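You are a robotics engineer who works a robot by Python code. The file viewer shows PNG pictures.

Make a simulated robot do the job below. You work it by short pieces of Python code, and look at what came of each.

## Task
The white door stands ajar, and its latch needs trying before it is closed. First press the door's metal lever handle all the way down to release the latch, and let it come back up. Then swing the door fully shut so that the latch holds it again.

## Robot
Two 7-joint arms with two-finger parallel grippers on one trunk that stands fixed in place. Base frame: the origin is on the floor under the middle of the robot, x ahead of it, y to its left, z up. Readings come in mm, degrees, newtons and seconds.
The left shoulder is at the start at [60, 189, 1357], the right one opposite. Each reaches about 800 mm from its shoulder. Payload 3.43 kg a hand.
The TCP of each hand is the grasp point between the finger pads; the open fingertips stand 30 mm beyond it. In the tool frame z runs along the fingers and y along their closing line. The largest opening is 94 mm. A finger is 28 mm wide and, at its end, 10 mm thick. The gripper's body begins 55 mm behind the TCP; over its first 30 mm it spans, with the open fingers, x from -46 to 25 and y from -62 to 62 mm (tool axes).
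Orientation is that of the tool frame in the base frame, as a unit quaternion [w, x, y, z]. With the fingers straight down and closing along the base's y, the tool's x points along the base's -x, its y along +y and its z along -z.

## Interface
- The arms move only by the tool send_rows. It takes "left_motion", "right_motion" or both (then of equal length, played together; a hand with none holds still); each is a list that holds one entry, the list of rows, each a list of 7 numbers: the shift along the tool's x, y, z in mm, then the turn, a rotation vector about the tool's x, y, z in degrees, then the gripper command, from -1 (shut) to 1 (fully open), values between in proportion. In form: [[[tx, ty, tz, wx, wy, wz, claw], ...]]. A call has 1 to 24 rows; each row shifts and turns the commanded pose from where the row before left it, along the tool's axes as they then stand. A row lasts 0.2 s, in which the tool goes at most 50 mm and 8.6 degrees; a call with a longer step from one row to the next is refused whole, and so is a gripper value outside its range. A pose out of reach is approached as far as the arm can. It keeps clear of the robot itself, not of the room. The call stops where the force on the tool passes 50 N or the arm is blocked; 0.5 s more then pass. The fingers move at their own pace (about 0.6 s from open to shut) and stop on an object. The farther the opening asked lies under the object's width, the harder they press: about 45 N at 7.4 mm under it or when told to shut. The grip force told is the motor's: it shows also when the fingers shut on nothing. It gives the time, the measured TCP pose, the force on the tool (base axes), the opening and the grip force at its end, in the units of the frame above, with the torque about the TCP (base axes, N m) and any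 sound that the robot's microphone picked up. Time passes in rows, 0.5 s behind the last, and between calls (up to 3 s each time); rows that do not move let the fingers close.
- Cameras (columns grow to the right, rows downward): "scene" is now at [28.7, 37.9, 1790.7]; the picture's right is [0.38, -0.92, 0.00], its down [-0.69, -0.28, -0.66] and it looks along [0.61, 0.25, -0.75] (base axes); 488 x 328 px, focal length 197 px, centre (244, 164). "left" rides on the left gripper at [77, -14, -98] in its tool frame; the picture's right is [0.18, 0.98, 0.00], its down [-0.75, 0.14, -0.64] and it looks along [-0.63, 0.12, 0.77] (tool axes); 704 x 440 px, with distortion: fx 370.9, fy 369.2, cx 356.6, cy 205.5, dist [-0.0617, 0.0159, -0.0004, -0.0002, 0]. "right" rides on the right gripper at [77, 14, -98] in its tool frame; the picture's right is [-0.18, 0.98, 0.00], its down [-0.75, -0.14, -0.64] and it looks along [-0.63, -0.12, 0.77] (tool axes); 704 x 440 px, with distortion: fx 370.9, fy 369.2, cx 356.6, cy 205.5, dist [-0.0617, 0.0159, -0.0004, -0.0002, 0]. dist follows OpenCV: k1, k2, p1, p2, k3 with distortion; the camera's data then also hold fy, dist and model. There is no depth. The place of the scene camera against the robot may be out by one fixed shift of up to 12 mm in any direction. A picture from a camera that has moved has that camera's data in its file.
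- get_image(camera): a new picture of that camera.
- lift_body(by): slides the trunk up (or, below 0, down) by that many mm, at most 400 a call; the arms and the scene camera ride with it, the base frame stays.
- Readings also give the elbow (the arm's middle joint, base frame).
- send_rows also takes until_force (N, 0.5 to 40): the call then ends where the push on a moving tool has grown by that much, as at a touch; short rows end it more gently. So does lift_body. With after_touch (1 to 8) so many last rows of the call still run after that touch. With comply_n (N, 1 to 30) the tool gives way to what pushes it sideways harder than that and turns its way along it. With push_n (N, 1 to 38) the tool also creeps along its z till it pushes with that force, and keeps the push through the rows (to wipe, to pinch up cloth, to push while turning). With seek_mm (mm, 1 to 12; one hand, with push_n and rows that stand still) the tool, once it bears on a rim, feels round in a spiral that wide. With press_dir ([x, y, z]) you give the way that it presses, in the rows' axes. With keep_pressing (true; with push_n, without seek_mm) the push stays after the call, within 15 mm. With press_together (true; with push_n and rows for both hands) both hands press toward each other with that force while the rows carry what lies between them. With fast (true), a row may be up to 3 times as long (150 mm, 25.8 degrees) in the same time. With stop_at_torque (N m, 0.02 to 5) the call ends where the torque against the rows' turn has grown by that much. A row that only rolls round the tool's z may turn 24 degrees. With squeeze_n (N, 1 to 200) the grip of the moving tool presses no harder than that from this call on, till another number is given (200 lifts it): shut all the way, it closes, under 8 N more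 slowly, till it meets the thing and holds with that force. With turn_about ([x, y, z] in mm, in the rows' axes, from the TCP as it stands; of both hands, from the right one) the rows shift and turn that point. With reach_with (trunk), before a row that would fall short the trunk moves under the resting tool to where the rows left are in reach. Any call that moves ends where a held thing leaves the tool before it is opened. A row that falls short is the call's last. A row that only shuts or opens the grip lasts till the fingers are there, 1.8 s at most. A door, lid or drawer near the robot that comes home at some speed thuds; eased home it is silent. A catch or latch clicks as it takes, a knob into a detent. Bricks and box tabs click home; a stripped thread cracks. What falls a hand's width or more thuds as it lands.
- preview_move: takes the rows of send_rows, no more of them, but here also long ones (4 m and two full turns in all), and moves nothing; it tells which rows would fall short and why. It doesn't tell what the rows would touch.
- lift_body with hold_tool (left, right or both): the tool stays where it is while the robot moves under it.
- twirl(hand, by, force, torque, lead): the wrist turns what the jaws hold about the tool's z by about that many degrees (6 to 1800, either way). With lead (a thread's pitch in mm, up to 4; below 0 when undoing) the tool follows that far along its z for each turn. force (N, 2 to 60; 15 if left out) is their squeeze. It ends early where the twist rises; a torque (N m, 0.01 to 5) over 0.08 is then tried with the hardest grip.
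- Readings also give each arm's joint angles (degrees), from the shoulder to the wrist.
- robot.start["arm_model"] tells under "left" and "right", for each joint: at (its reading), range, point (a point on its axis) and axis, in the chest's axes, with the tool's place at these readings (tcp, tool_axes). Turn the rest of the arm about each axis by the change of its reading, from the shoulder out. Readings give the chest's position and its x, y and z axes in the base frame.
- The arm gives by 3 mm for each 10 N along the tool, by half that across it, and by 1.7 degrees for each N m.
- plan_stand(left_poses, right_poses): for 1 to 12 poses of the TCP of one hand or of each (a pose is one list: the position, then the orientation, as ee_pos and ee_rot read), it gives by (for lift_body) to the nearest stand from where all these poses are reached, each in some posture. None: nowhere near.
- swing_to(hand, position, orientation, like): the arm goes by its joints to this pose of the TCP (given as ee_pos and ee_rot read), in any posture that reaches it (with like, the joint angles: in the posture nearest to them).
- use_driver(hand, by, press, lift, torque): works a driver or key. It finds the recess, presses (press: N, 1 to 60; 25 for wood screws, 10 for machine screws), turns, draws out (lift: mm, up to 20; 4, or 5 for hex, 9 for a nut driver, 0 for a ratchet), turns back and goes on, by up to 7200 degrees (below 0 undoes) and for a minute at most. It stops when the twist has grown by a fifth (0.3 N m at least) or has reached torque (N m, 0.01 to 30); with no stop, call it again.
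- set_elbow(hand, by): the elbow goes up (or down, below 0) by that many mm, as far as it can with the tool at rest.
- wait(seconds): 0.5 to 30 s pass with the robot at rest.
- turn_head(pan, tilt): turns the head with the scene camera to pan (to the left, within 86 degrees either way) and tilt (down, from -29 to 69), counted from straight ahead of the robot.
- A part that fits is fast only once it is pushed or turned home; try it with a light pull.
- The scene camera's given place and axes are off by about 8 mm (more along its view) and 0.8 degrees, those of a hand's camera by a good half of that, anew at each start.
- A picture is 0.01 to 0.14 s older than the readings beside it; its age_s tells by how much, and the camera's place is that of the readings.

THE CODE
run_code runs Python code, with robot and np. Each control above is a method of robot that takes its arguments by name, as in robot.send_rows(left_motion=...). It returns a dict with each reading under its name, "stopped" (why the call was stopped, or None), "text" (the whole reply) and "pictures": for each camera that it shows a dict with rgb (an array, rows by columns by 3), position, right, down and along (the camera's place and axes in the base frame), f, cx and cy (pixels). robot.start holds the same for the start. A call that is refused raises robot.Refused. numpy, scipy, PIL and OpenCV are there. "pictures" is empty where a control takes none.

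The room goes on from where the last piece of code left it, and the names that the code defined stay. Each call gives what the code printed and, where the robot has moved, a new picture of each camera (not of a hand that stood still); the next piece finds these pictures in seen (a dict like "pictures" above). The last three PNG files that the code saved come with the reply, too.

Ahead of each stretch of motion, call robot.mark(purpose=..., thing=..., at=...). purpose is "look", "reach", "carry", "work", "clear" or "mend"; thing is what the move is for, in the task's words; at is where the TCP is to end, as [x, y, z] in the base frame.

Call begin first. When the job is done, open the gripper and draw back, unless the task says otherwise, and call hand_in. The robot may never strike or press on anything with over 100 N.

Request:
begin()

```text
The code runs in /workdir/runs/start0.
time: 0.0
left_ee_pos: [331.7, 422.4, 1163.2]
left_ee_rot: [0.0, 0.0, 1.0, 0.0]
left_force: [-0.8, 0.5, 0.3]
left_wrist_torque: [-0.01, 0.04, -0.02]
left_gripper_width: 94.0
left_grip_force: 0.0
left_joint angles: [40.7, 23.1, 21.0, 107.5, 0.0, 28.4, -40.7]
left_elbow: [207.7, 316.4, 1594.7]
right_ee_pos: [349.5, -13.1, 1241.4]
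right_ee_rot: [-0.001, 0.001, 1.0, -0.002]
right_force: [-0.7, -0.8, -0.2]
right_wrist_torque: [-0.05, -0.04, 0.01]
right_gripper_width: 93.9
right_grip_force: 0.0
right_joint angles: [-31.2, 20.0, 1.9, 120.7, 0.0, 37.4, 31.2]
right_elbow: [185.0, -116.4, 1640.2]
trunk travel left (down, up): [-929.0, 61.0]
chest position: [1.8, 0.7, 1356.5]
chest axes: [[1.0, -0.0002, -0.0012], [0.0002, 1.0, -0.0013], [0.0012, 0.0013, 1.0]]
head pan, tilt: [22.4, 48.3]
at 0 s; pictures: scene, right, left
```

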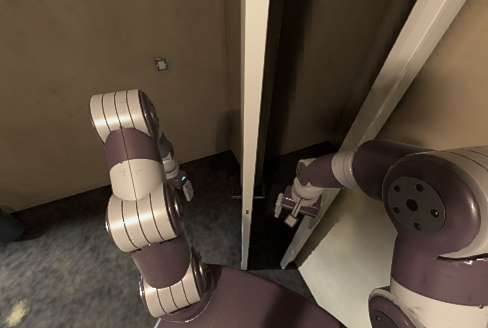

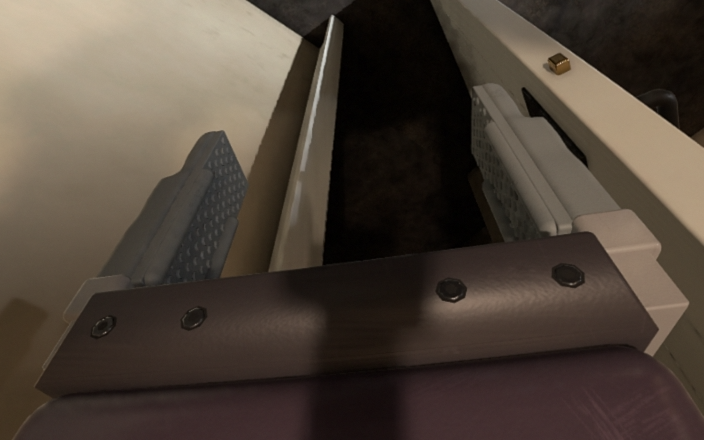

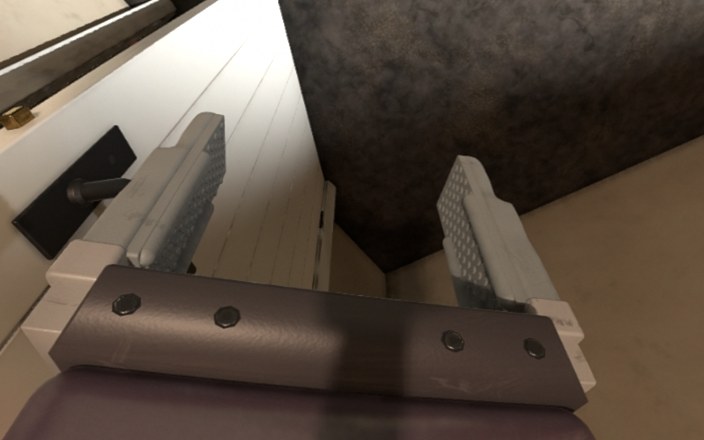

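```python
from PIL import Image
import cv2
S=robot.start
print(S.keys())
for k,p in S['pictures'].items():
    print(k,{a:(np.round(b,4).tolist() if a not in('rgb','model') else None) for a,b in p.items()})
print(S['arm_model'])
im=Image.fromarray(S['pictures']['scene']['rgb'])
im.resize((1464,984),Image.LANCZOS).save('s0.png')
c=np.array(im.crop((200,130,340,290)).resize((980,1120),Image.BICUBIC)).astype(float)
Image.fromarray((255*(c/255)**0.55).astype(np.uint8)).save('s0c.png')
```

```text
dict_keys(['stopped', 'text', 'time', 'left_ee_pos', 'left_ee_rot', 'left_force', 'left_wrist_torque', 'left_gripper_width', 'left_grip_force', 'left_joint angles', 'left_elbow', 'right_ee_pos', 'right_ee_rot', 'right_force', 'right_wrist_torque', 'right_gripper_width', 'right_grip_force', 'right_joint angles', 'right_elbow', 'trunk travel left (down, up)', 'chest position', 'chest axes', 'head pan, tilt', 'pictures', 'arm_model'])
scene {'position': [28.7, 37.9, 1790.7], 'right': [0.3804, -0.9248, 0.0007], 'down': [-0.6914, -0.285, -0.6639], 'along': [0.6142, 0.2521, -0.7478], 'f': 196.7, 'cx': 244.0, 'cy': 164.0, 'age_s': 0.019, 'rgb': None}
right {'position': [273.4, 1.6, 1338.7], 'right': [0.1844, 0.9829, -0.0018], 'down': [0.7532, -0.1401, 0.6427], 'along': [0.6314, -0.1199, -0.7661], 'f': 370.9, 'cx': 356.6, 'cy': 205.5, 'fy': 369.2, 'dist': [-0.0617, 0.0159, -0.0004, -0.0002, 0.0], 'model': None, 'age_s': 0.044, 'rgb': None}
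left {'position': [254.9, 409.9, 1261.4], 'right': [-0.1838, 0.983, -0.001], 'down': [0.7546, 0.1418, 0.6406], 'along': [0.6298, 0.1171, -0.7678], 'f': 370.9, 'cx': 356.6, 'cy': 205.5, 'fy': 369.2, 'dist': [-0.0617, 0.0159, -0.0004, -0.0002, 0.0], 'model': None, 'age_s': 0.033, 'rgb': None}
{'left': {'at': [40.65, 23.08, 21.03, 107.53, -0.01, 28.35, -40.65], 'range': [[-129.0, 129.0], [-18.0, 155.0], [-26.0, 95.0], [2.0, 147.0], [-164.0, 164.0], [-115.0, 55.0], [-172.0, 172.0]], 'point': [[58.5, 187.2, -99.3], [58.3, 187.1, 0.7], [105.4, 227.5, 146.9], [208.0, 315.6, 237.0], [262.4, 362.3, 177.4], [328.9, 419.4, 15.7], [329.0, 419.5, -54.3]], 'axis': [[-0.0012, -0.0013, 1.0], [-0.6515, 0.7587, 0.0002], [-0.6515, 0.7587, 0.0002], [-0.6515, 0.7587, 0.0002], [-0.3614, -0.3106, 0.8792], [-0.6514, 0.7588, 0.0002], [-0.0013, -0.0014, 1.0]], 'slides': [False, False, False, False, False, False, False], 'tcp': [329.1, 419.7, -189.3], 'tool_axes': [[-1.0, 0.0002, -0.0013], [0.0002, 1.0, 0.0014], [0.0013, 0.0014, -1.0]]}, 'right': {'at': [-31.15, 19.96, 1.94, 120.72, -0.01, 37.37, 31.16], 'range': [[-129.0, 129.0], [-18.0, 155.0], [-26.0, 95.0], [2.0, 147.0], [-164.0, 164.0], [-115.0, 55.0], [-172.0, 172.0]], 'point': [[58.5, -190.4, -99.8], [58.3, -190.6, 0.2], [104.5, -162.7, 149.5], [182.6, -115.6, 284.1], [251.2, -74.1, 236.5], [346.9, -16.1, 90.5], [347.0, -16.1, 20.5]], 'axis': [[0.0012, 0.0013, -1.0], [-0.5173, 0.8558, 0.0005], [-0.5173, 0.8558, 0.0005], [-0.5173, 0.8558, 0.0005], [0.5205, 0.3151, -0.7936], [-0.5174, 0.8557, 0.0004], [0.0015, 0.0013, -1.0]], 'slides': [False, False, False, False, False, False, False], 'tcp': [347.2, -15.9, -114.5], 'tool_axes': [[-1.0, 0.0, -0.0015], [0.0, 1.0, 0.0013], [0.0015, 0.0013, -1.0]]}}
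at 0 s; pictures: s0.png, s0c.png
```

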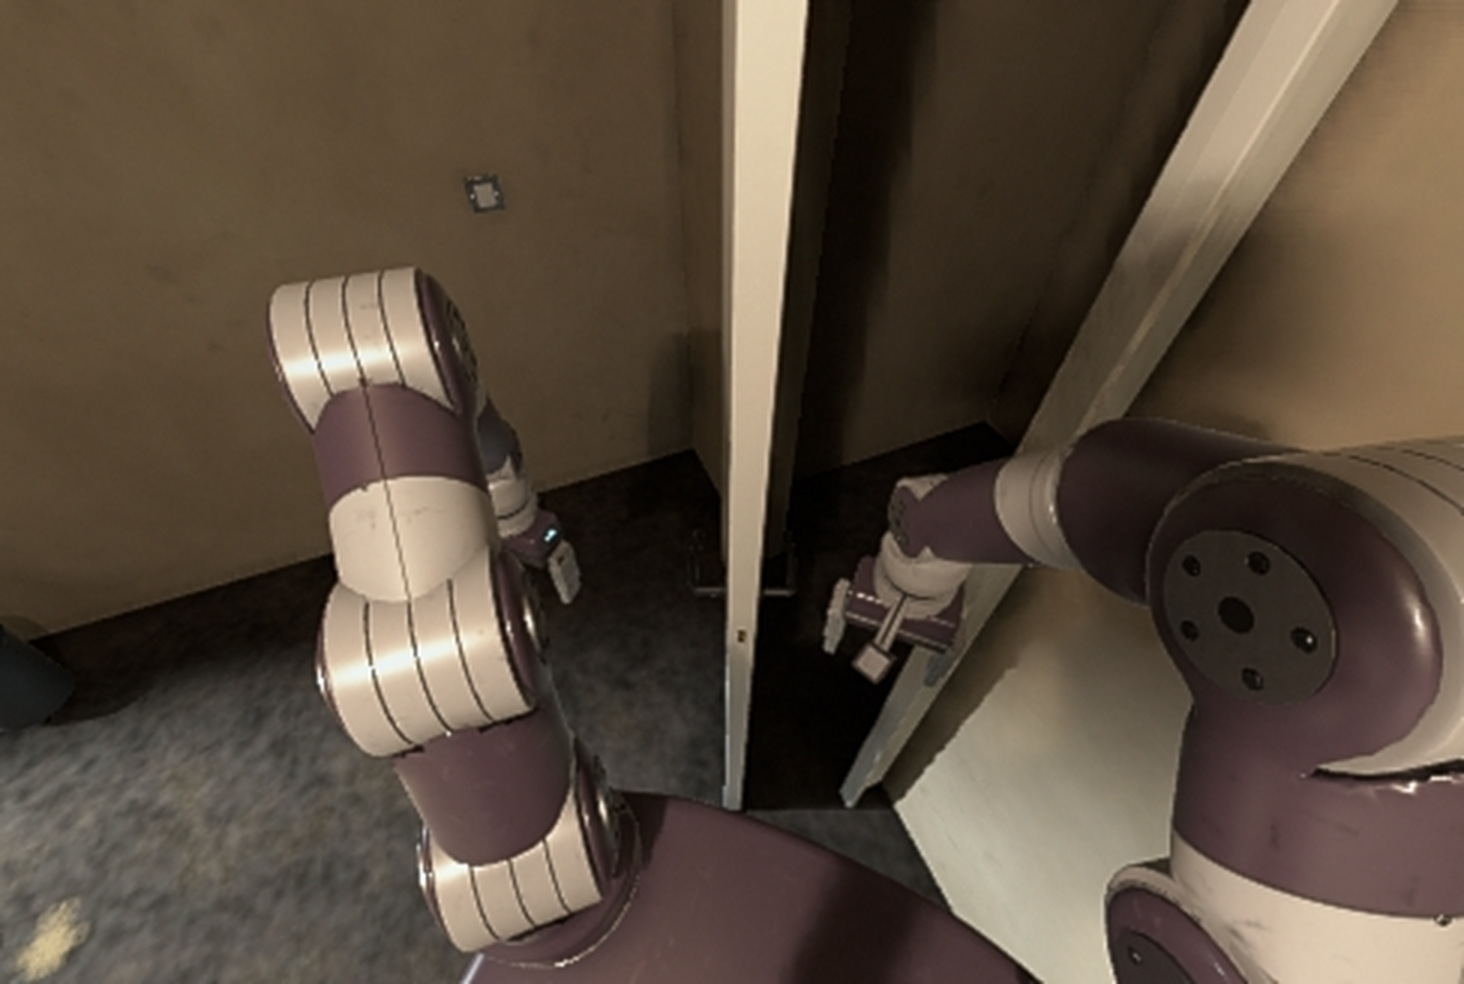

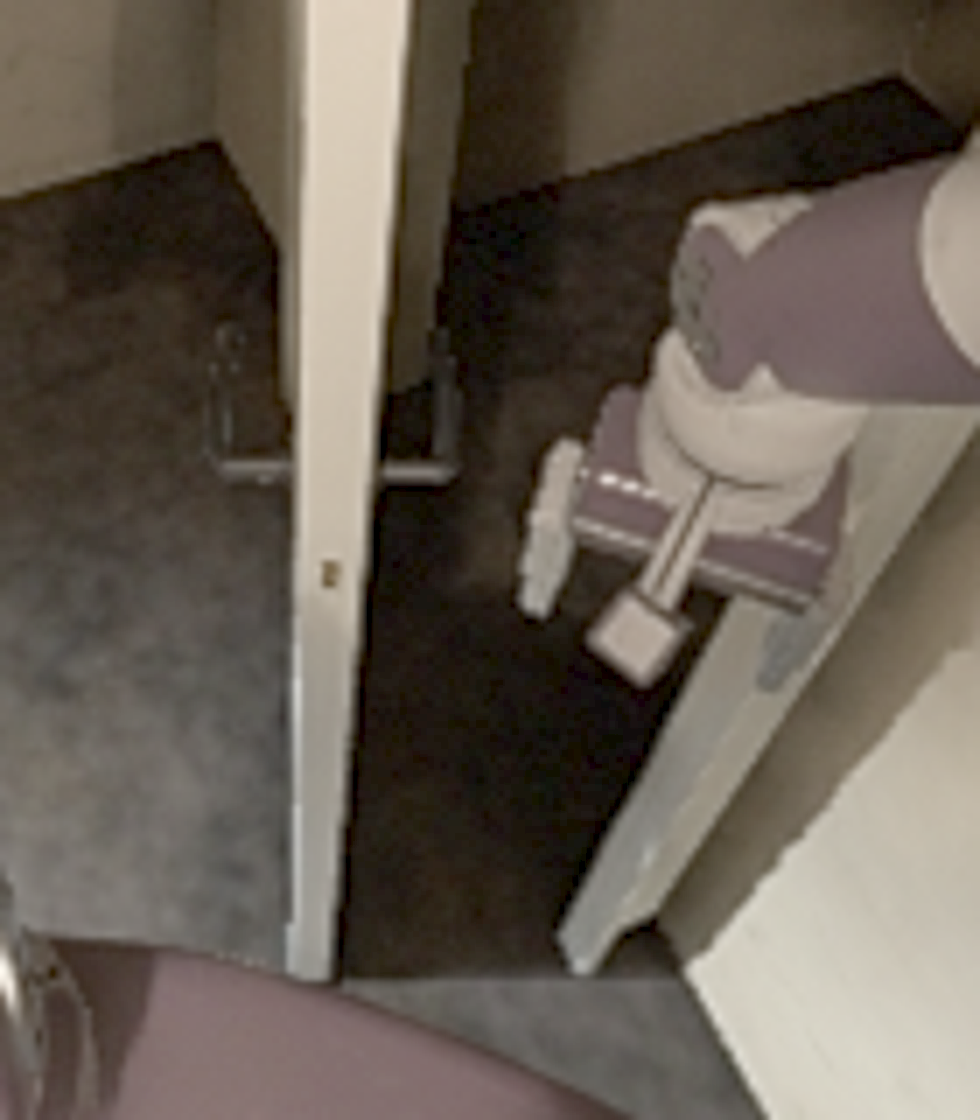

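```python
def gam(a,g=0.55): return (255*(np.asarray(a).astype(float)/255)**g).astype(np.uint8)
def crop(p,box,s,name,g=0.6):
    im=Image.fromarray(gam(p['rgb'],g)).crop(box)
    im=im.resize((im.width*s,im.height*s),Image.BICUBIC); im.save(name)
P0=S['pictures']
crop(P0['left'],(0,0,400,320),4,'l.png')
crop(P0['right'],(250,0,704,280),3,'r.png')
```

```text
at 0 s; pictures: l.png, r.png
```

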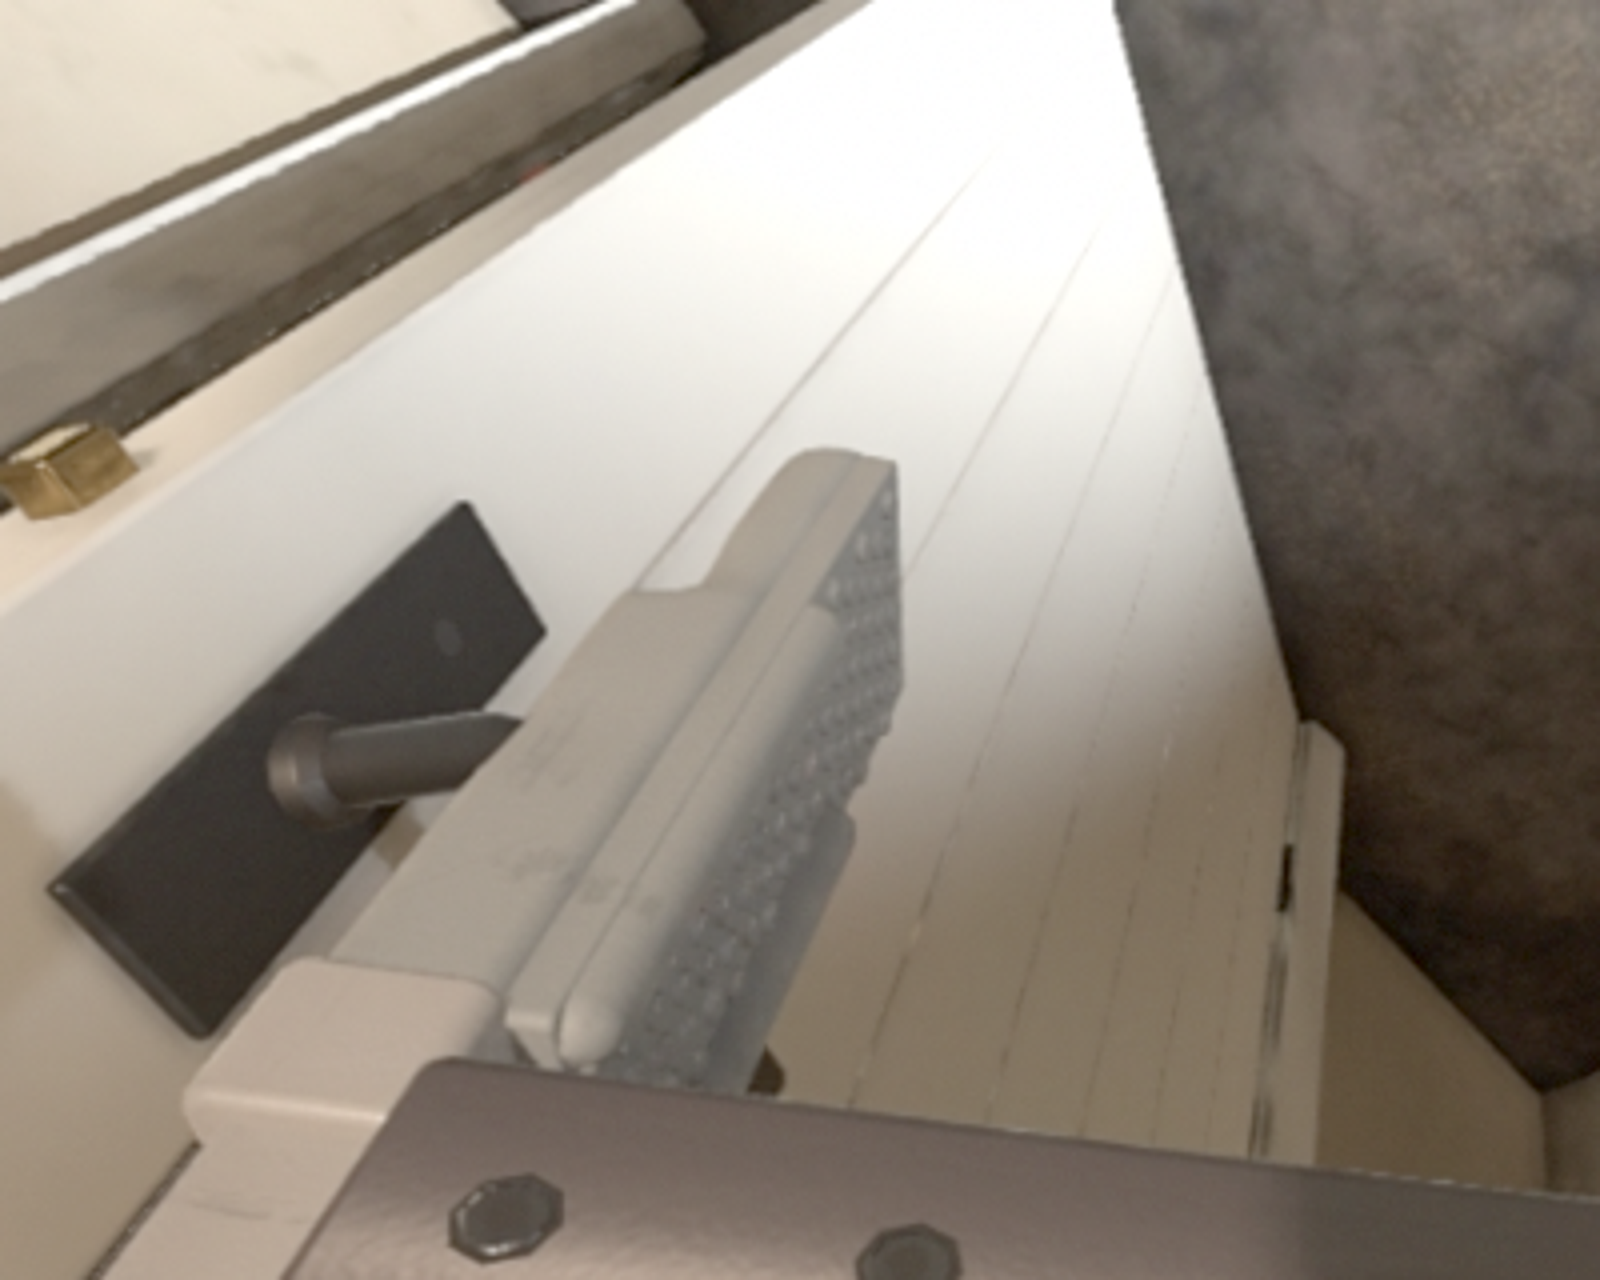

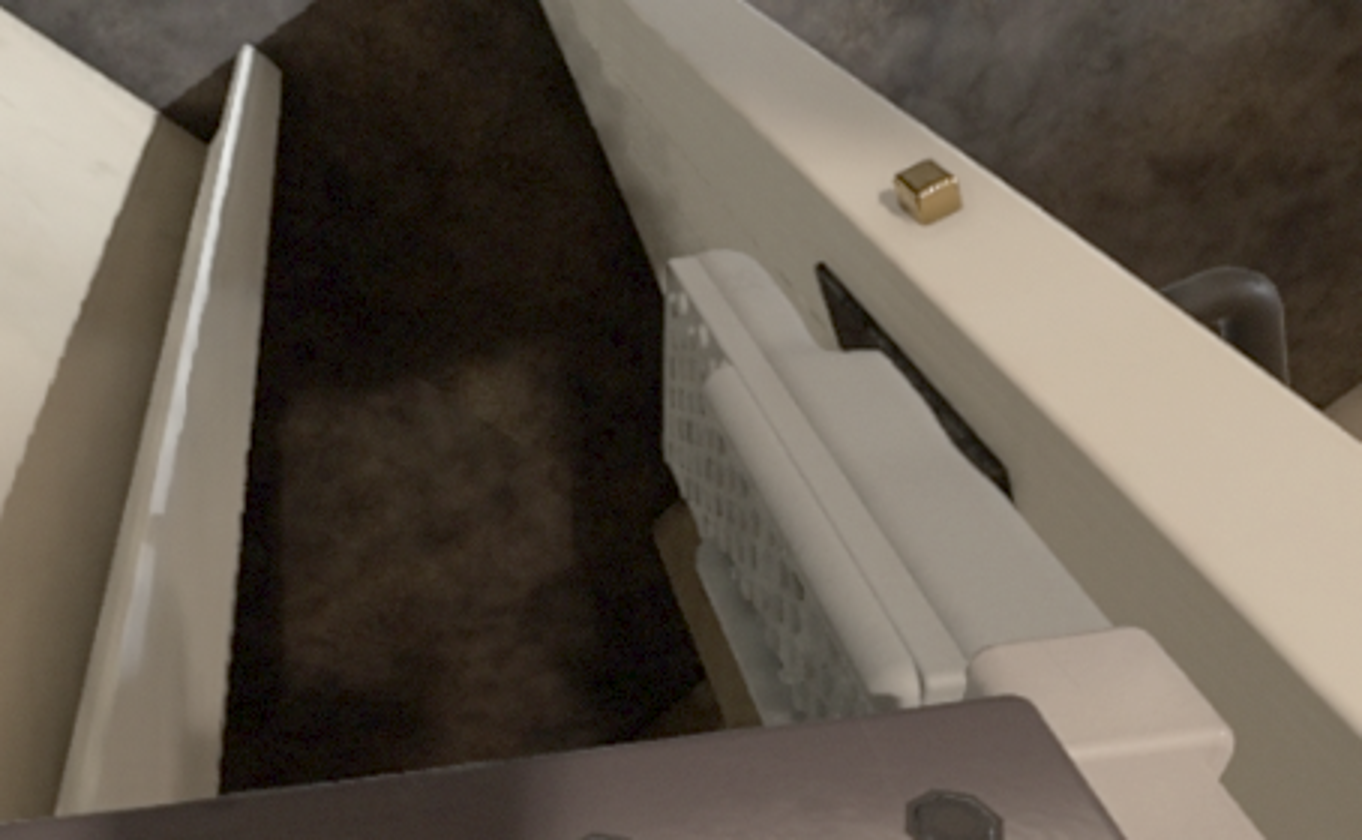

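```python
from scipy.spatial.transform import Rotation as Rot
def ray(p,u,v):
    if 'dist' in p:
        K=np.array([[p['f'],0,p['cx']],[0,p['fy'],p['cy']],[0,0,1.]])
        x,y=cv2.undistortPoints(np.array([[[u,v]]],float),K,np.array(p['dist']))[0,0]
    else:
        x,y=(u-p['cx'])/p['f'],(v-p['cy'])/p['f']
    d=x*np.array(p['right'])+y*np.array(p['down'])+np.array(p['along'])
    return np.array(p['position'],float),d/np.linalg.norm(d)
def proj(p,X):
    X=np.atleast_2d(X)-np.array(p['position'])
    c=np.stack([X@np.array(p['right']),X@np.array(p['down']),X@np.array(p['along'])],1)
    if 'dist' in p:
        K=np.array([[p['f'],0,p['cx']],[0,p['fy'],p['cy']],[0,0,1.]])
        return cv2.projectPoints(c.astype(float),np.zeros(3),np.zeros(3),K,np.array(p['dist']))[0][:,0]
    return np.stack([p['cx']+p['f']*c[:,0]/c[:,2],p['cy']+p['f']*c[:,1]/c[:,2]],1)
def tri(*rs):
    A=np.zeros((3,3));b=np.zeros(3)
    for o,d in rs:
        M=np.eye(3)-np.outer(d,d);A+=M;b+=M@o
    X=np.linalg.solve(A,b)
    return X.round(1),[round(float(np.linalg.norm(np.cross(X-o,d))),1) for o,d in rs]
def onz(r,z):
    o,d=r; return (o+d*(z-o[2])/d[2]).round(1)
sc,L,R=P0['scene'],P0['left'],P0['right']
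print('latch',tri(ray(sc,247.1,212),ray(L,17,117.5),ray(R,250+928/3,190/3)))
print('lever bend',tri(ray(sc,200+222/7,130+465/7),ray(R,250+1245/3,300/3)))
print('door foot near (scene)',onz(ray(sc,200+290/7,130+978/7),10),onz(ray(sc,200+333/7,130+980/7),10))
print('jamb foot (scene)',onz(ray(sc,200+585/7,130+972/7),0),onz(ray(sc,200+558/7,130+935/7),0),onz(ray(sc,200+655/7,130+920/7),0))
print('jamb foot (right)',onz(ray(R,250+248/3,45/3),0),onz(ray(R,250+281/3,72/3),0),onz(ray(R,250+208/3,143/3),0),onz(ray(R,250,8/3),0))
print('hinge foot (left)',onz(ray(L,1298/4,720/4),0),onz(ray(L,1340/4,745/4),0),'door bottom',onz(ray(L,1115/4,0),8),onz(ray(L,1200/4,340/4),8),onz(ray(L,1292/4,700/4),8))
print('wall foot',onz(ray(L,1340/4,885/4),0),onz(ray(L,1545/4,1090/4),0), onz(ray(sc,200+215/7,130+142/7),0))
print('wall foot right', onz(ray(sc,950/3,915/3),0),onz(ray(sc,893/3,800/3),0))
```

```text
latch (array([ 422. ,  173.5, 1001.1]), [10.3, 5.8, 10.0])
lever bend (array([478.3, 284.5, 987.1]), [2.6, 2.6])
door foot near (scene) [411.8 216.9  10. ] [429.  169.5  10. ]
jamb foot (scene) [ 552.4 -101.7    0. ] [579.4 -61.4   0. ] [ 640.2 -165.3    0. ]
jamb foot (right) [ 546.1 -133.     0. ] [ 580.8 -102.9    0. ] [ 641.6 -202.6    0. ] [ 456.9 -390.5    0. ]
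hinge foot (left) [1177.   444.3    0. ] [1201.4  492.5    0. ] door bottom [521.5 217.3   8. ] [780.1 306.6   8. ] [1147.   434.7    8. ]
wall foot [1401.   522.1    0. ] [1712.   839.3    0. ] [1653.9  891.5    0. ]
wall foot right [ 408.  -392.2    0. ] [ 613.2 -205.9    0. ]
at 0 s; pictures: none, as the robot has not moved
```

```python
print('latch L+R',tri(ray(L,17,117.5),ray(R,250+928/3,190/3)))
def az(p,pts):
    out=[]
    for u,v in pts:
        o,d=ray(p,u,v); out.append(np.degrees(np.arctan2(d[1],d[0])))
    return np.round(out,2)
aL=az(L,[(0,612/4),(400/4,322/4),(870/4,3/4)])
aR=az(R,[(250+745/3,0),(250+1160/3,292/3),(250+1360/3,440/3)])
aL2=az(L,[(125/4,432/4),(500/4,195/4),(820/4,0)])
aR2=az(R,[(250+800/3,178/3),(250+1100/3,466/3),(250+1360/3,735/3)])
print(aL,aR,aL2,aR2)
def x2(p,a,q,b):
    o1=np.array(p['position'][:2]);o2=np.array(q['position'][:2])
    d1=np.array([np.cos(np.radians(a)),np.sin(np.radians(a))]);d2=np.array([np.cos(np.radians(b)),np.sin(np.radians(b))])
    t=np.linalg.solve(np.stack([d1,-d2],1),o2-o1); return o1+t[0]*d1
E1=x2(L,aL[0],R,aR[1]);E2=x2(L,aL2[0],R,aR2[1]);print(E1,E2,np.linalg.norm(E1-E2))
th=np.radians(19.2); m=np.array([-np.sin(th),np.cos(th),0]); dd=np.array([np.cos(th),np.sin(th),0])
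def onpl(r,p0,n):
    o,d=r; return o+d*((p0-o)@n)/(d@n)
E=np.array([*E1,0])
for nm,(u,v),off in [('plate TL',(50,888),5),('plate TR',(205,1035),5),('plate BL',(467,502),5),('plate BR',(546,632),5),('collar',(312,768),8)]:
    X=onpl(ray(L,u/4,v/4),E+m*off,m); print(nm,X.round(1),'along',((X-E)@dd).round(1))
for z in (990,1000,1010):
    X=onz(ray(R,250+1245/3,300/3),z); print(z,X,((X-E)@dd).round(1),((X-E)@m).round(1))
    for nm,uv in [('bend',(222,465)),('end',(222,335)),('bendR',(450,470)),('endR',(445,335)),('latch',(330,574))]:
        X=onz(ray(sc,200+uv[0]/7,130+uv[1]/7),z); print('  sc',nm,X,((X-E)@dd).round(1),((X-E)@m).round(1))
    X=onz(ray(L,770/4,1075/4),z); print('  L tip?',X,((X-E)@dd).round(1),((X-E)@m).round(1))
crop(sc,(220,165,280,225),16,'sc2.png',0.45)
```

```text
latch L+R (array([425. , 166.2, 997.4]), [5.0, 5.0])
[-51.85 -51.93 -51.52] [51.64 51.68 51.61] [-54.33 -54.15 -53.79] [42.13 42.75 42.69]
[424.97308619 193.38713793] [438.45433852 154.17466114] 41.465196257345134
plate TL [ 458.   210.2 1084.1] along 36.7
plate TR [ 494.6  222.9 1082.8] along 75.5
plate BL [460.  210.9 942.1] along 38.8
plate BR [495.8 223.3 942.1] along 76.7
collar [ 473.6  218.8 1028.9] along 54.3
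990 [479.7 283.  990. ] 81.2 66.6
  sc bend [473.7 283.4 990. ] 75.6 69.0
  sc end [574.6 329.9 990. ] 186.2 79.7
  sc bendR [528.8 139.2 990. ] 80.2 -85.3
  sc endR [636.7 179.  990. ] 195.2 -83.2
  sc latch [426.1 185.6 990. ] -1.5 -7.7
  L tip? [603.8 286.2 990. ] 199.4 28.8
1000 [ 473.7  275.  1000. ] 72.9 61.0
  sc bend [ 468.1  280.4 1000. ] 69.3 68.0
  sc end [ 567.8  326.3 1000. ] 178.6 78.5
  sc bendR [ 522.6  137.9 1000. ] 73.9 -84.5
  sc endR [ 629.2  177.2 1000. ] 187.5 -82.5
  sc latch [ 421.1  183.7 1000. ] -6.8 -7.9
  L tip? [ 590.9  290.8 1000. ] 188.7 37.4
1010 [ 467.8  266.9 1010. ] 64.6 55.3
  sc bend [ 462.6  277.3 1010. ] 63.1 66.9
  sc end [ 560.9  322.6 1010. ] 170.9 77.3
  sc bendR [ 516.4  136.6 1010. ] 67.7 -83.7
  sc endR [ 621.6  175.5 1010. ] 179.8 -81.6
  sc latch [ 416.2  181.9 1010. ] -12.1 -8.0
  L tip? [ 578.1  295.3 1010. ] 178.1 45.9
at 0 s; pictures: sc2.png
```

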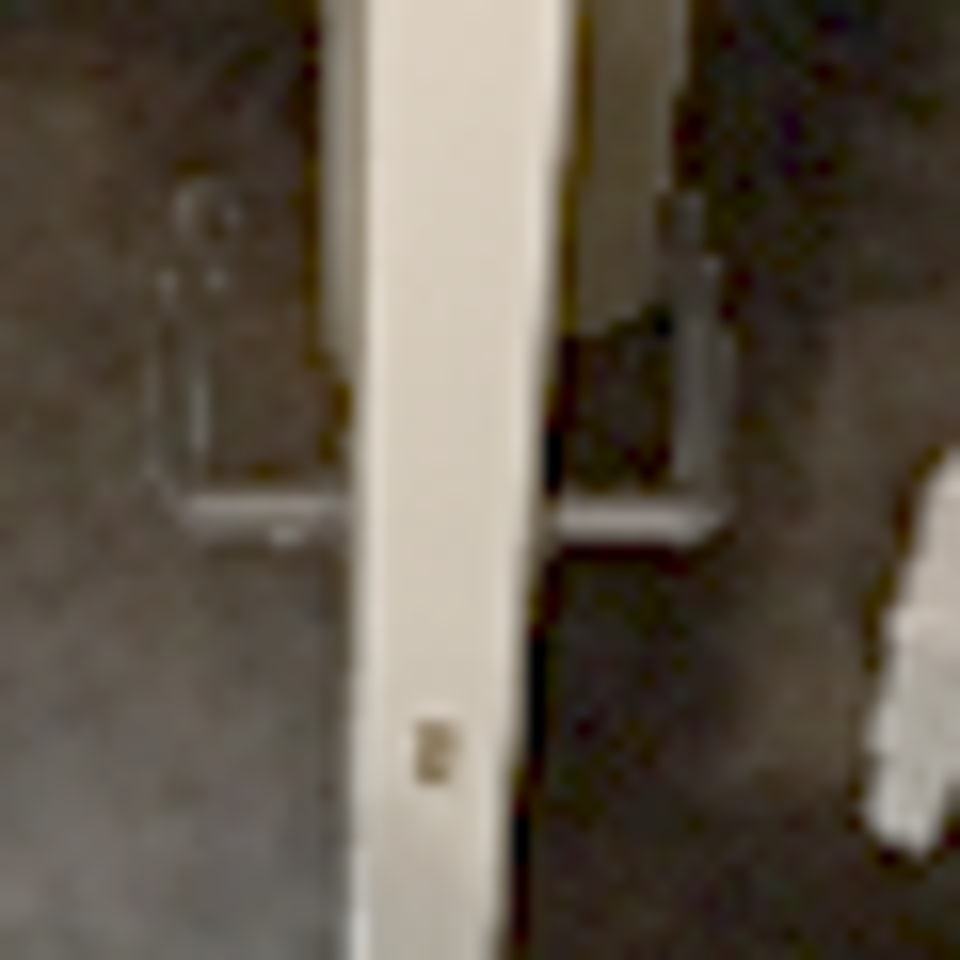

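```python
Z=np.array([0,0,1.])
def q2R(q): return Rot.from_quat([q[1],q[2],q[3],q[0]])
def R2q(r):
    x,y,z,w=r.as_quat(); return [w,x,y,z]
def pose(p,r): return [*map(float,p),*map(float,R2q(r))]
def graspR(tilt,m=m,dd=dd):
    t=np.radians(tilt); z=-m*np.cos(t)-Z*np.sin(t); x=-dd; y=np.cross(z,x)
    return Rot.from_matrix(np.stack([x,y,z],1))
def about(p,r,c,ax,deg):
    Q=Rot.from_rotvec(np.radians(deg)*ax); return c+Q.apply(p-c),Q*r
def rows_from(p0,r0,poses,claws):
    rows=[]
    if np.isscalar(claws): claws=[claws]*len(poses)
    for (p,r),c in zip(poses,claws):
        rows.append([*map(float,r0.inv().apply(p-p0)),*map(float,np.degrees((r0.inv()*r).as_rotvec())),float(c)])
        p0,r0=p,r
    return rows
SP=E+57*dd+1025*Z
H=E+800*dd
G=SP+70*dd+54*m
print(SP,H,G)
print('down test',about(G,graspR(0),SP,m,45)[0])
p0=np.array(S['left_ee_pos']);r0=q2R(S['left_ee_rot'])
for tilt in (0,15,25,35,45):
    r=graspR(tilt)
    ps=[(G-70*r.apply(Z),r),(G,r),about(G,r,SP,m,25),about(G,r,SP,m,50),(G,r),about(G,r,H,Z,13),about(G,r,H,Z,28)]
    a=robot.plan_stand(left_poses=[pose(*x) for x in ps])
    print(tilt,a['text'])
    print('   ',robot.preview_move(left_motion=[rows_from(p0,r0,ps,0)])['text'])
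print(ps[-1][0])
```

```text
[ 478.80253929  212.13253679 1025.        ] [1180.47418238  456.48045532    0.        ] [ 527.15008628  286.14952606 1025.        ]
down test [507.78798584 279.40692931 975.50252532]
0 by: -300.0
    left hand would fall short: row 1, 2, 3, 4, 5, 6, 7 (row 1: joint 6 at its end (1 is at the shoulder); short by 144.0 mm and 57.0 degrees; another posture of the arm reaches the last pose; with reach_with the robot looks for a place from which the rows are in reach)
15 by: -300.0
    left hand would fall short: row 1, 2, 3, 4, 5, 6, 7 (row 1: joint 6 at its end (1 is at the shoulder); short by 120.0 mm and 41.0 degrees; another posture of the arm reaches the last pose; with reach_with the robot looks for a place from which the rows are in reach)
25 by: -200.0
    left hand would fall short: row 1, 2, 3, 4, 5, 6, 7 (row 1: joint 6 at its end (1 is at the shoulder); short by 99.0 mm and 30.0 degrees; another posture of the arm reaches the last pose; with reach_with the robot looks for a place from which the rows are in reach)
35 by: -200.0
    left hand would fall short: row 1, 2, 3, 4, 5, 6 (row 1: joint 6 at its end (1 is at the shoulder); short by 73.0 mm and 20.0 degrees; another posture of the arm reaches the last pose; with reach_with the robot looks for a place from which the rows are in reach)
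45 by: None
    left hand would fall short: row 1, 2, 3, 4, 5 (row 1: joint 6 at its end (1 is at the shoulder); short by 34.0 mm and 7.0 degrees; another posture of the arm reaches the last pose; with reach_with the robot looks for a place from which the rows are in reach)
[ 6.83588772e+02 -6.29913061e-01  1.02500000e+03]
at 0 s; pictures: scene
```

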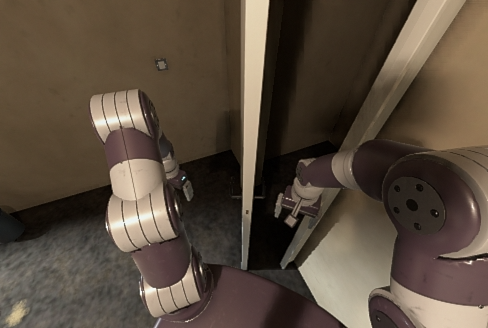

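```python
from scipy.optimize import least_squares
AM=S['arm_model']
def fk(q,side='left',dz=0,full=False):
    a=AM[side]; Rr=np.eye(3); t=np.zeros(3); pts=[]
    for i in range(7):
        p=np.array(a['point'][i]); ax=np.array(a['axis'][i]); ax=ax/np.linalg.norm(ax)
        pts.append(Rr@p+t)
        Q=cv2.Rodrigues(ax*np.radians(q[i]-a['at'][i]))[0]
        t=Rr@(p-Q@p)+t; Rr=Rr@Q
    C=np.array(S['chest axes']).T; c=np.array(S['chest position'])+[0,0,dz]
    P=C@(Rr@np.array(a['tcp'])+t)+c; M=C@Rr@np.array(a['tool_axes']).T
    if full: return P,M,[C@x+c for x in pts]
    return P,M
rng=np.array(AM['left']['range'],float)
def ik(p,r,q0,dz,w=0.02):
    M0=r.as_matrix()
    def f(q):
        P,M=fk(q,dz=dz)
        return np.r_[P-p,200*cv2.Rodrigues(M@M0.T)[0].ravel(),w*(q-q0)]
    s=least_squares(f,np.clip(q0,rng[:,0]+2.1,rng[:,1]-2.1),bounds=(rng[:,0]+2,rng[:,1]-2))
    return s.x,np.linalg.norm(s.fun[:6])
q00=np.array(S['left_joint angles'])
for tilt,yaw,dz,seed in [(0,0,-300,1),(0,25,-250,1),(0,25,-200,1),(15,15,-200,1),(25,0,-200,1),(25,20,-150,1),(35,0,-150,1),(45,20,-100,0),(40,30,-100,0),(30,35,-100,0),(55,15,-100,0)]:
    r=graspR(tilt)*Rot.from_rotvec([0,-np.radians(yaw),0])
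    ps=[(G-70*r.apply(Z),r),(G,r),about(G,r,SP,m,25),about(G,r,SP,m,50),(G,r),about(G,r,H,Z,13),about(G,r,H,Z,28)]
    q=np.array([35,40,20,60,90,-80,0.]) if seed else q00.copy()
    print(tilt,yaw,dz,r.apply(Z).round(2))
    for i,x in enumerate(ps):
        q,e=ik(*x,q,dz)
        if i in(0,1,3,6): print('    ',i,q.round(0),round(e,1))
```

```text
0 0 -300 [ 0.33 -0.94  0.  ]
     0 [  24.   65.  -12.   48.  162. -113.  133.] 373.6
     1 [   8.   88.  -24.    4.  162. -113.  170.] 382.7
     3 [  20.   70.  -12.   53.  162. -113.  170.] 391.6
     6 [-20.  90. -24.   4. 162. -75. 170.] 408.9
0 25 -250 [ 0.7  -0.72  0.  ]
     0 [ 47.  42.  23.  92. -93. -91. 113.] 0.0
     1 [ 37.  42.  23.  91. -84. -87. 114.] 0.0
     3 [ 37.  44.  17.  94. -99. -73. 164.] 0.0
     6 [-16.  49.  19.  82.  -2. -60.  91.] 0.0
0 25 -200 [ 0.7  -0.72  0.  ]
     0 [ 47.  50.  24.  87. -93. -91. 109.] 0.0
     1 [ 37.  50.  24.  86. -83. -88. 109.] 0.0
     3 [ 37.  51.  18.  90. -98. -73. 159.] 0.0
     6 [-16.  56.  19.  78.  -2. -63.  91.] 0.0
15 15 -200 [ 0.55 -0.8  -0.25]
     0 [  45.   47.   18.   83. -107.  -83.  118.] 0.0
     1 [ 36.  48.  19.  84. -99. -78. 116.] 0.0
     3 [  35.   60.   12.   76. -116.  -81.  169.] 0.0
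     6 [-12.  49.  20.  78. -21. -44.  98.] 0.0
25 0 -200 [ 0.3  -0.86 -0.42]
     0 [ 36.  47. -12. 110.  66.  53. -57.] 95.6
     1 [ 29.  51. -12. 109.  71.  53. -58.] 76.8
     3 [ 28.  58. -12. 109.  64.  53. -17.] 126.1
     6 [ -7.  46.  27.  62. 113.  35. -45.] 0.0
25 20 -150 [ 0.6  -0.69 -0.4 ]
     0 [  44.   45.   17.   92. -103.  -70.  108.] 0.0
     1 [ 35.  49.  18.  90. -94. -66. 107.] 0.0
     3 [  33.   65.    7.   75. -123.  -73.  169.] 0.0
     6 [-15.  54.  18.  76.  -9. -35.  86.] 0.0
35 0 -150 [ 0.27 -0.77 -0.57]
     0 [ 35.  52. -12. 105.  60.  53. -55.] 63.3
     1 [ 29.  58. -12. 103.  65.  53. -57.] 45.0
     3 [ 27.  66. -12. 102.  55.  53. -17.] 115.8
     6 [ -8.  71. -15.  83. 105.  29. -38.] 0.0
45 20 -100 [ 0.54 -0.52 -0.66]
     0 [ 37.  32.  32.  88.  75.  50. -72.] 0.0
     1 [ 30.  40.  33.  82.  83.  46. -75.] 0.0
     3 [ 26.  73. -12.  91.  46.  53. -13.] 42.7
     6 [-17.  47.  50.  33. 139.  -2. -67.] 0.1
40 30 -100 [ 0.69 -0.46 -0.56]
     0 [ 39.  25.  46.  88.  92.  53. -88.] 0.0
     1 [ 31.  35.  46.  80. 101.  50. -89.] 0.0
     3 [ 28.  73. -12.  91.  51.  53. -15.] 10.8
     6 [-21.  47.  71.   4.  98. -12. -23.] 0.1
30 35 -100 [ 0.77 -0.48 -0.41]
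     0 [ 39.   2.  93.  53.  92.  53. -73.] 24.0
     1 [ 32.  17.  93.  36.  98.  53. -71.] 8.6
     3 [ 30.  59.  16.  79.  62.  53. -19.] 0.2
     6 [-15.  47.  74.   4. 162.   7. -85.] 47.2
55 15 -100 [ 0.43 -0.44 -0.79]
     0 [ 32.  31.  26.  89.  61.  43. -58.] 0.0
     1 [ 26.  39.  29.  82.  69.  39. -62.] 0.0
     3 [ 23.  72. -12.  90.  37.  53. -10.] 58.7
     6 [-18.  73. -12.  75. 162.  -6. -93.] 8.3
at 0 s; pictures: none, as the robot has not moved
```

```python
def gR(tilt,yaw,m=m,dd=dd):
    return graspR(tilt,m,dd)*Rot.from_rotvec([0,-np.radians(yaw),0])*Rot.from_rotvec([0,0,np.pi])
for tilt,yaw,dz in [(0,0,-300),(0,0,-250),(10,0,-250),(15,0,-200),(0,10,-250),(10,10,-220),(20,5,-200)]:
    r=gR(tilt,yaw)
    ps=[(G-80*r.apply(Z),r),(G,r),about(G,r,SP,m,25),about(G,r,SP,m,55),(G,r),about(G,r,H,Z,13),about(G,r,H,Z,28)]
    q=np.array([45,45,20,70,-95,-90,-65.])
    print(tilt,yaw,dz,r.apply(Z).round(2))
    for i,x in enumerate(ps):
        q,e=ik(*x,q,dz)
        P,M,pts=fk(q,dz=dz,full=True)
        if i in(0,1,3,6): print('    ',i,q.round(0),round(e,1),'wrist',pts[5].round(0),'elbow',pts[3].round(0),'ext',np.linalg.norm(pts[5]-pts[1]).round(0))
r=gR(0,10);dz=-250
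qp,e=ik(G-80*r.apply(Z),r,np.array([45,45,20,70,-95,-90,-65.]),dz)
for s in np.linspace(0,1,11):
    P,M=fk(q00+(qp-q00)*s,dz=dz); tip=P+30*M[:,2]; cam=P+M@[77,-14,-98]
    print(round(s,1),P.round(0),'tip along/off',((tip-E)@dd).round(0),((tip-E)@m).round(0),'cam',((cam-E)@m).round(0))
```

```text
0 0 -300 [ 0.33 -0.94  0.  ]
     0 [  45.   56.   13.   60. -107. -109.  -42.] 0.0 wrist [ 433.  555. 1025.] elbow [ 269.  393. 1169.] ext 525.0
     1 [  36.   49.   17.   69. -102. -102.  -46.] 0.0 wrist [ 460.  480. 1025.] elbow [ 286.  353. 1192.] ext 496.0
     3 [  37.   53.   17.   76. -105. -100.   -3.] 0.0 wrist [431. 470. 968.] elbow [ 289.  362. 1174.] ext 475.0
     6 [ -6.  45.  20.  73. -45. -58. -62.] 0.0 wrist [ 533.  139. 1025.] elbow [ 329.  160. 1205.] ext 477.0
0 0 -250 [ 0.33 -0.94  0.  ]
     0 [  45.   62.   14.   57. -108. -108.  -46.] 0.0 wrist [ 433.  555. 1025.] elbow [ 276.  400. 1185.] ext 530.0
     1 [  36.   55.   18.   66. -103. -101.  -51.] 0.0 wrist [ 460.  480. 1025.] elbow [ 297.  361. 1208.] ext 502.0
     3 [  37.   60.   18.   72. -106.  -99.   -6.] 0.0 wrist [431. 470. 968.] elbow [ 300.  370. 1184.] ext 487.0
     6 [ -6.  51.  21.  71. -43. -61. -66.] 0.0 wrist [ 533.  139. 1025.] elbow [ 344.  158. 1221.] ext 483.0
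10 0 -250 [ 0.32 -0.93 -0.17]
     0 [  44.   55.   14.   60. -114. -102.  -44.] 0.0 wrist [ 435.  551. 1074.] elbow [ 269.  391. 1221.] ext 523.0
     1 [  36.   50.   18.   68. -109.  -94.  -49.] 0.0 wrist [ 461.  477. 1061.] elbow [ 290.  353. 1233.] ext 496.0
     3 [  36.   62.   15.   66. -114. -100.   -1.] 0.0 wrist [460. 477. 988.] elbow [ 306.  365. 1183.] ext 507.0
     6 [ -6.  46.  23.  71. -51. -50. -59.] 0.0 wrist [ 535.  137. 1061.] elbow [ 334.  158. 1243.] ext 480.0
15 0 -200 [ 0.32 -0.91 -0.26]
     0 [  44.   58.   15.   60. -118.  -97.  -47.] 0.0 wrist [ 437.  546. 1099.] elbow [ 275.  392. 1255.] ext 523.0
     1 [  35.   54.   19.   66. -112.  -89.  -51.] 0.0 wrist [ 462.  473. 1078.] elbow [ 297.  356. 1261.] ext 499.0
     3 [  35.   71.   12.   58. -118. -100.   -1.] 0.0 wrist [475. 478. 998.] elbow [ 316.  367. 1190.] ext 530.0
     6 [ -6.  50.  24.  67. -52. -46. -59.] 0.0 wrist [ 538.  134. 1078.] elbow [ 343.  156. 1267.] ext 488.0
0 10 -250 [ 0.49 -0.87  0.  ]
     0 [  47.   52.   21.   70. -104. -100.  -54.] 0.0 wrist [ 388.  535. 1025.] elbow [ 257.  396. 1220.] ext 484.0
     1 [ 37.  48.  24.  74. -97. -94. -56.] 0.0 wrist [ 427.  465. 1025.] elbow [ 283.  356. 1230.] ext 467.0
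     3 [  38.   52.   21.   79. -105.  -89.   -8.] 0.0 wrist [413. 460. 997.] elbow [ 287.  363. 1218.] ext 459.0
     6 [-10.  47.  25.  74. -27. -59. -75.] 0.0 wrist [ 511.  110. 1025.] elbow [ 335.  141. 1230.] ext 465.0
10 10 -220 [ 0.48 -0.86 -0.17]
     0 [  46.   49.   21.   72. -109.  -92.  -55.] 0.0 wrist [ 389.  531. 1074.] elbow [ 254.  390. 1264.] ext 480.0
     1 [  37.   47.   23.   75. -102.  -86.  -58.] 0.0 wrist [ 428.  462. 1060.] elbow [ 283.  354. 1264.] ext 465.0
     3 [  36.   58.   17.   72. -114.  -88.   -5.] 0.0 wrist [ 441.  467. 1017.] elbow [ 300.  364. 1226.] ext 487.0
     6 [-10.  46.  26.  73. -30. -49. -75.] 0.0 wrist [ 513.  108. 1060.] elbow [ 333.  140. 1262.] ext 467.0
20 5 -200 [ 0.39 -0.86 -0.34]
     0 [  44.   49.   18.   68. -117.  -89.  -50.] 0.0 wrist [ 416.  530. 1122.] elbow [ 262.  382. 1291.] ext 495.0
     1 [  35.   48.   22.   72. -111.  -81.  -54.] 0.0 wrist [ 447.  461. 1095.] elbow [ 288.  349. 1286.] ext 478.0
     3 [  34.   68.   13.   60. -122.  -95.   -0.] 0.0 wrist [ 480.  473. 1022.] elbow [ 316.  362. 1210.] ext 525.0
     6 [ -9.  46.  26.  68. -47. -38. -62.] 0.0 wrist [ 531.  117. 1095.] elbow [ 334.  146. 1281.] ext 480.0
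0.0 [331. 420. 916.] tip along/off -14.0 245.0 cam 258.0
0.1 [370. 473. 915.] tip along/off 46.0 286.0 cam 296.0
0.2 [416. 512. 924.] tip along/off 109.0 309.0 cam 327.0
0.3 [464. 532. 940.] tip along/off 167.0 312.0 cam 347.0
0.4 [508. 534. 959.] tip along/off 214.0 296.0 cam 356.0
0.5 [544. 518. 979.] tip along/off 245.0 264.0 cam 352.0
0.6 [565. 489. 996.] tip along/off 256.0 223.0 cam 337.0
0.7 [ 570.  451. 1008.] tip along/off 246.0 180.0 cam 315.0
0.8 [ 557.  413. 1016.] tip along/off 217.0 141.0 cam 289.0
0.9 [ 529.  379. 1021.] tip along/off 172.0 114.0 cam 264.0
1.0 [ 488.  356. 1025.] tip along/off 118.0 103.0 cam 243.0
at 0 s; pictures: none, as the robot has not moved
```

```python
def show(a,side='left'):
    print('t',a['time'],'stopped',a['stopped'])
    for k in ('ee_pos','ee_rot','force','wrist_torque','gripper_width','grip_force','joint angles'):
        print('  ',k,a[f'{side}_{k}'])
    for l in a['text'].splitlines():
        if not l.startswith(('left_','right_','time','chest','head','trunk')): print('  >>',l)
rg=gR(0,0); PRE=G+70*m
qp,e=ik(PRE,rg,np.array([45,55,15,60,-105,-105,-45.]),-260); print(qp,e)
robot.mark(purpose='reach',thing='lever handle',at=PRE.round(0).tolist())
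a=robot.lift_body(by=-260); show(a)
if not a['stopped']:
    P1={c:robot.get_image(camera=c)['pictures'][c] for c in ('scene',)}
    a=robot.swing_to(hand='left',position=PRE.tolist(),orientation=R2q(rg),like=qp.tolist()); show(a)
print(a['text'])
```

```text
[  43.56897529   59.06524116   16.38196383   57.7220512  -107.21805936
 -107.50664404  -45.84174049] 0.00037052783473396863
t 3.7 stopped None
   ee_pos [331.9, 422.5, 904.6]
   ee_rot [0.0, 0.0, 1.0, 0.0]
   force [0.6, 0.8, -0.8]
   wrist_torque [0.0, -0.01, 0.03]
   gripper_width 94.0
   grip_force 0.0
   joint angles [40.7, 22.9, 21.4, 107.0, 0.0, 28.7, -40.7]
t 7.2 stopped None
   ee_pos [504.0, 351.6, 1023.9]
   ee_rot [0.698, 0.696, 0.12, 0.118]
   force [0.9, 0.1, -0.6]
   wrist_torque [0.04, -0.03, 0.0]
   gripper_width 94.0
   grip_force 0.0
   joint angles [43.5, 58.4, 16.1, 59.5, -107.2, -107.2, -46.5]
time: 7.2
left_ee_pos: [504.0, 351.6, 1023.9]
left_ee_rot: [0.698, 0.696, 0.12, 0.118]
left_force: [0.9, 0.1, -0.6]
left_wrist_torque: [0.04, -0.03, 0.0]
left_gripper_width: 94.0
left_grip_force: 0.0
left_joint angles: [43.5, 58.4, 16.1, 59.5, -107.2, -107.2, -46.5]
left_elbow: [276.8, 396.2, 1187.1]
right_ee_pos: [349.8, -12.2, 980.5]
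right_ee_rot: [-0.001, 0.001, 1.0, -0.002]
right_force: [-0.1, -0.1, -0.2]
right_wrist_torque: [-0.01, -0.05, 0.01]
right_gripper_width: 93.9
right_grip_force: 0.0
right_joint angles: [-31.1, 20.0, 2.0, 120.6, 0.0, 37.4, 31.2]
right_elbow: [187.3, -113.4, 1378.3]
trunk travel left (down, up): [-669.0, 321.0]
chest position: [1.6, 2.1, 1096.6]
chest axes: [[1.0, 0.0, -0.0015], [0.0, 1.0, -0.0014], [0.0015, 0.0014, 1.0]]
head pan, tilt: [22.4, 48.3]
at 7 s; pictures: scene, right, left
```

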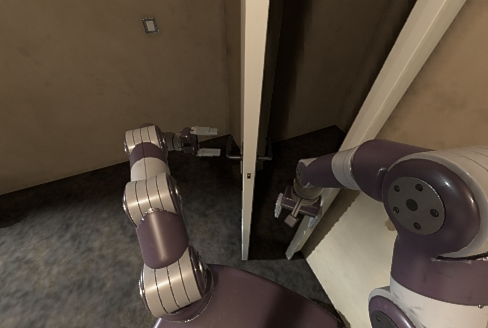

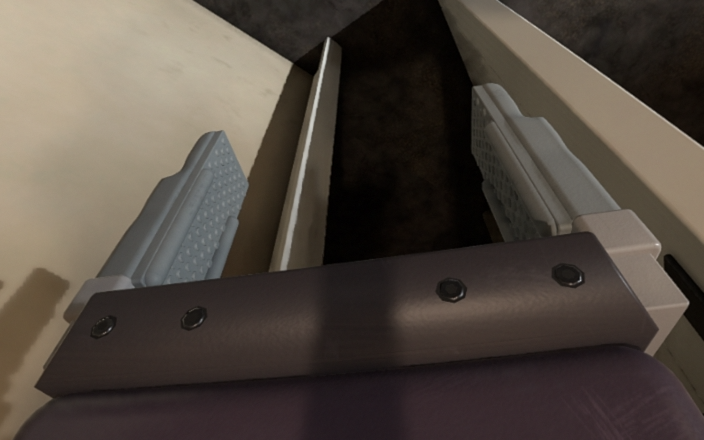

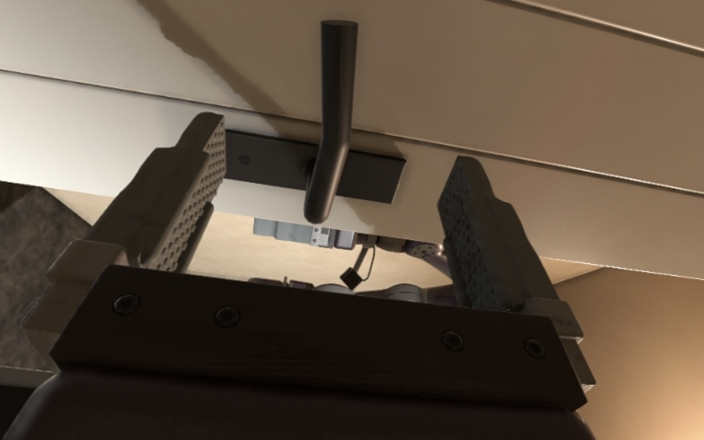

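```python
P2=dict(seen); L2=P2['left']; sc2=P2['scene']; R2=P2['right']
print({k:v for k,v in L2.items() if k!='rgb'})
crop(L2,(200,0,460,260),5,'l.png',0.55)
crop(sc2,(180,110,300,200),11,'s.png',0.5)
print(proj(L2,[SP,SP+54*m,G,G+40*dd]))
```

```text
{'position': array([ 543.2,  469.1, 1009.9]), 'right': array([0.1757, 0.0641, 0.9823]), 'down': array([-0.9238,  0.3557,  0.1421]), 'along': array([-0.3403, -0.9324,  0.1216]), 'f': 370.9, 'cx': 356.6, 'cy': 205.5, 'fy': 369.2, 'dist': array([-0.0617,  0.0159, -0.0004, -0.0002,  0.    ]), 'model': 'radial', 'age_s': 0.029}
[[338.37007038 163.79988694]
 [335.19593974 213.44896914]
 [357.18764467 106.06999664]
 [375.15548507  18.98643617]]
at 7 s; pictures: l.png, s.png
```

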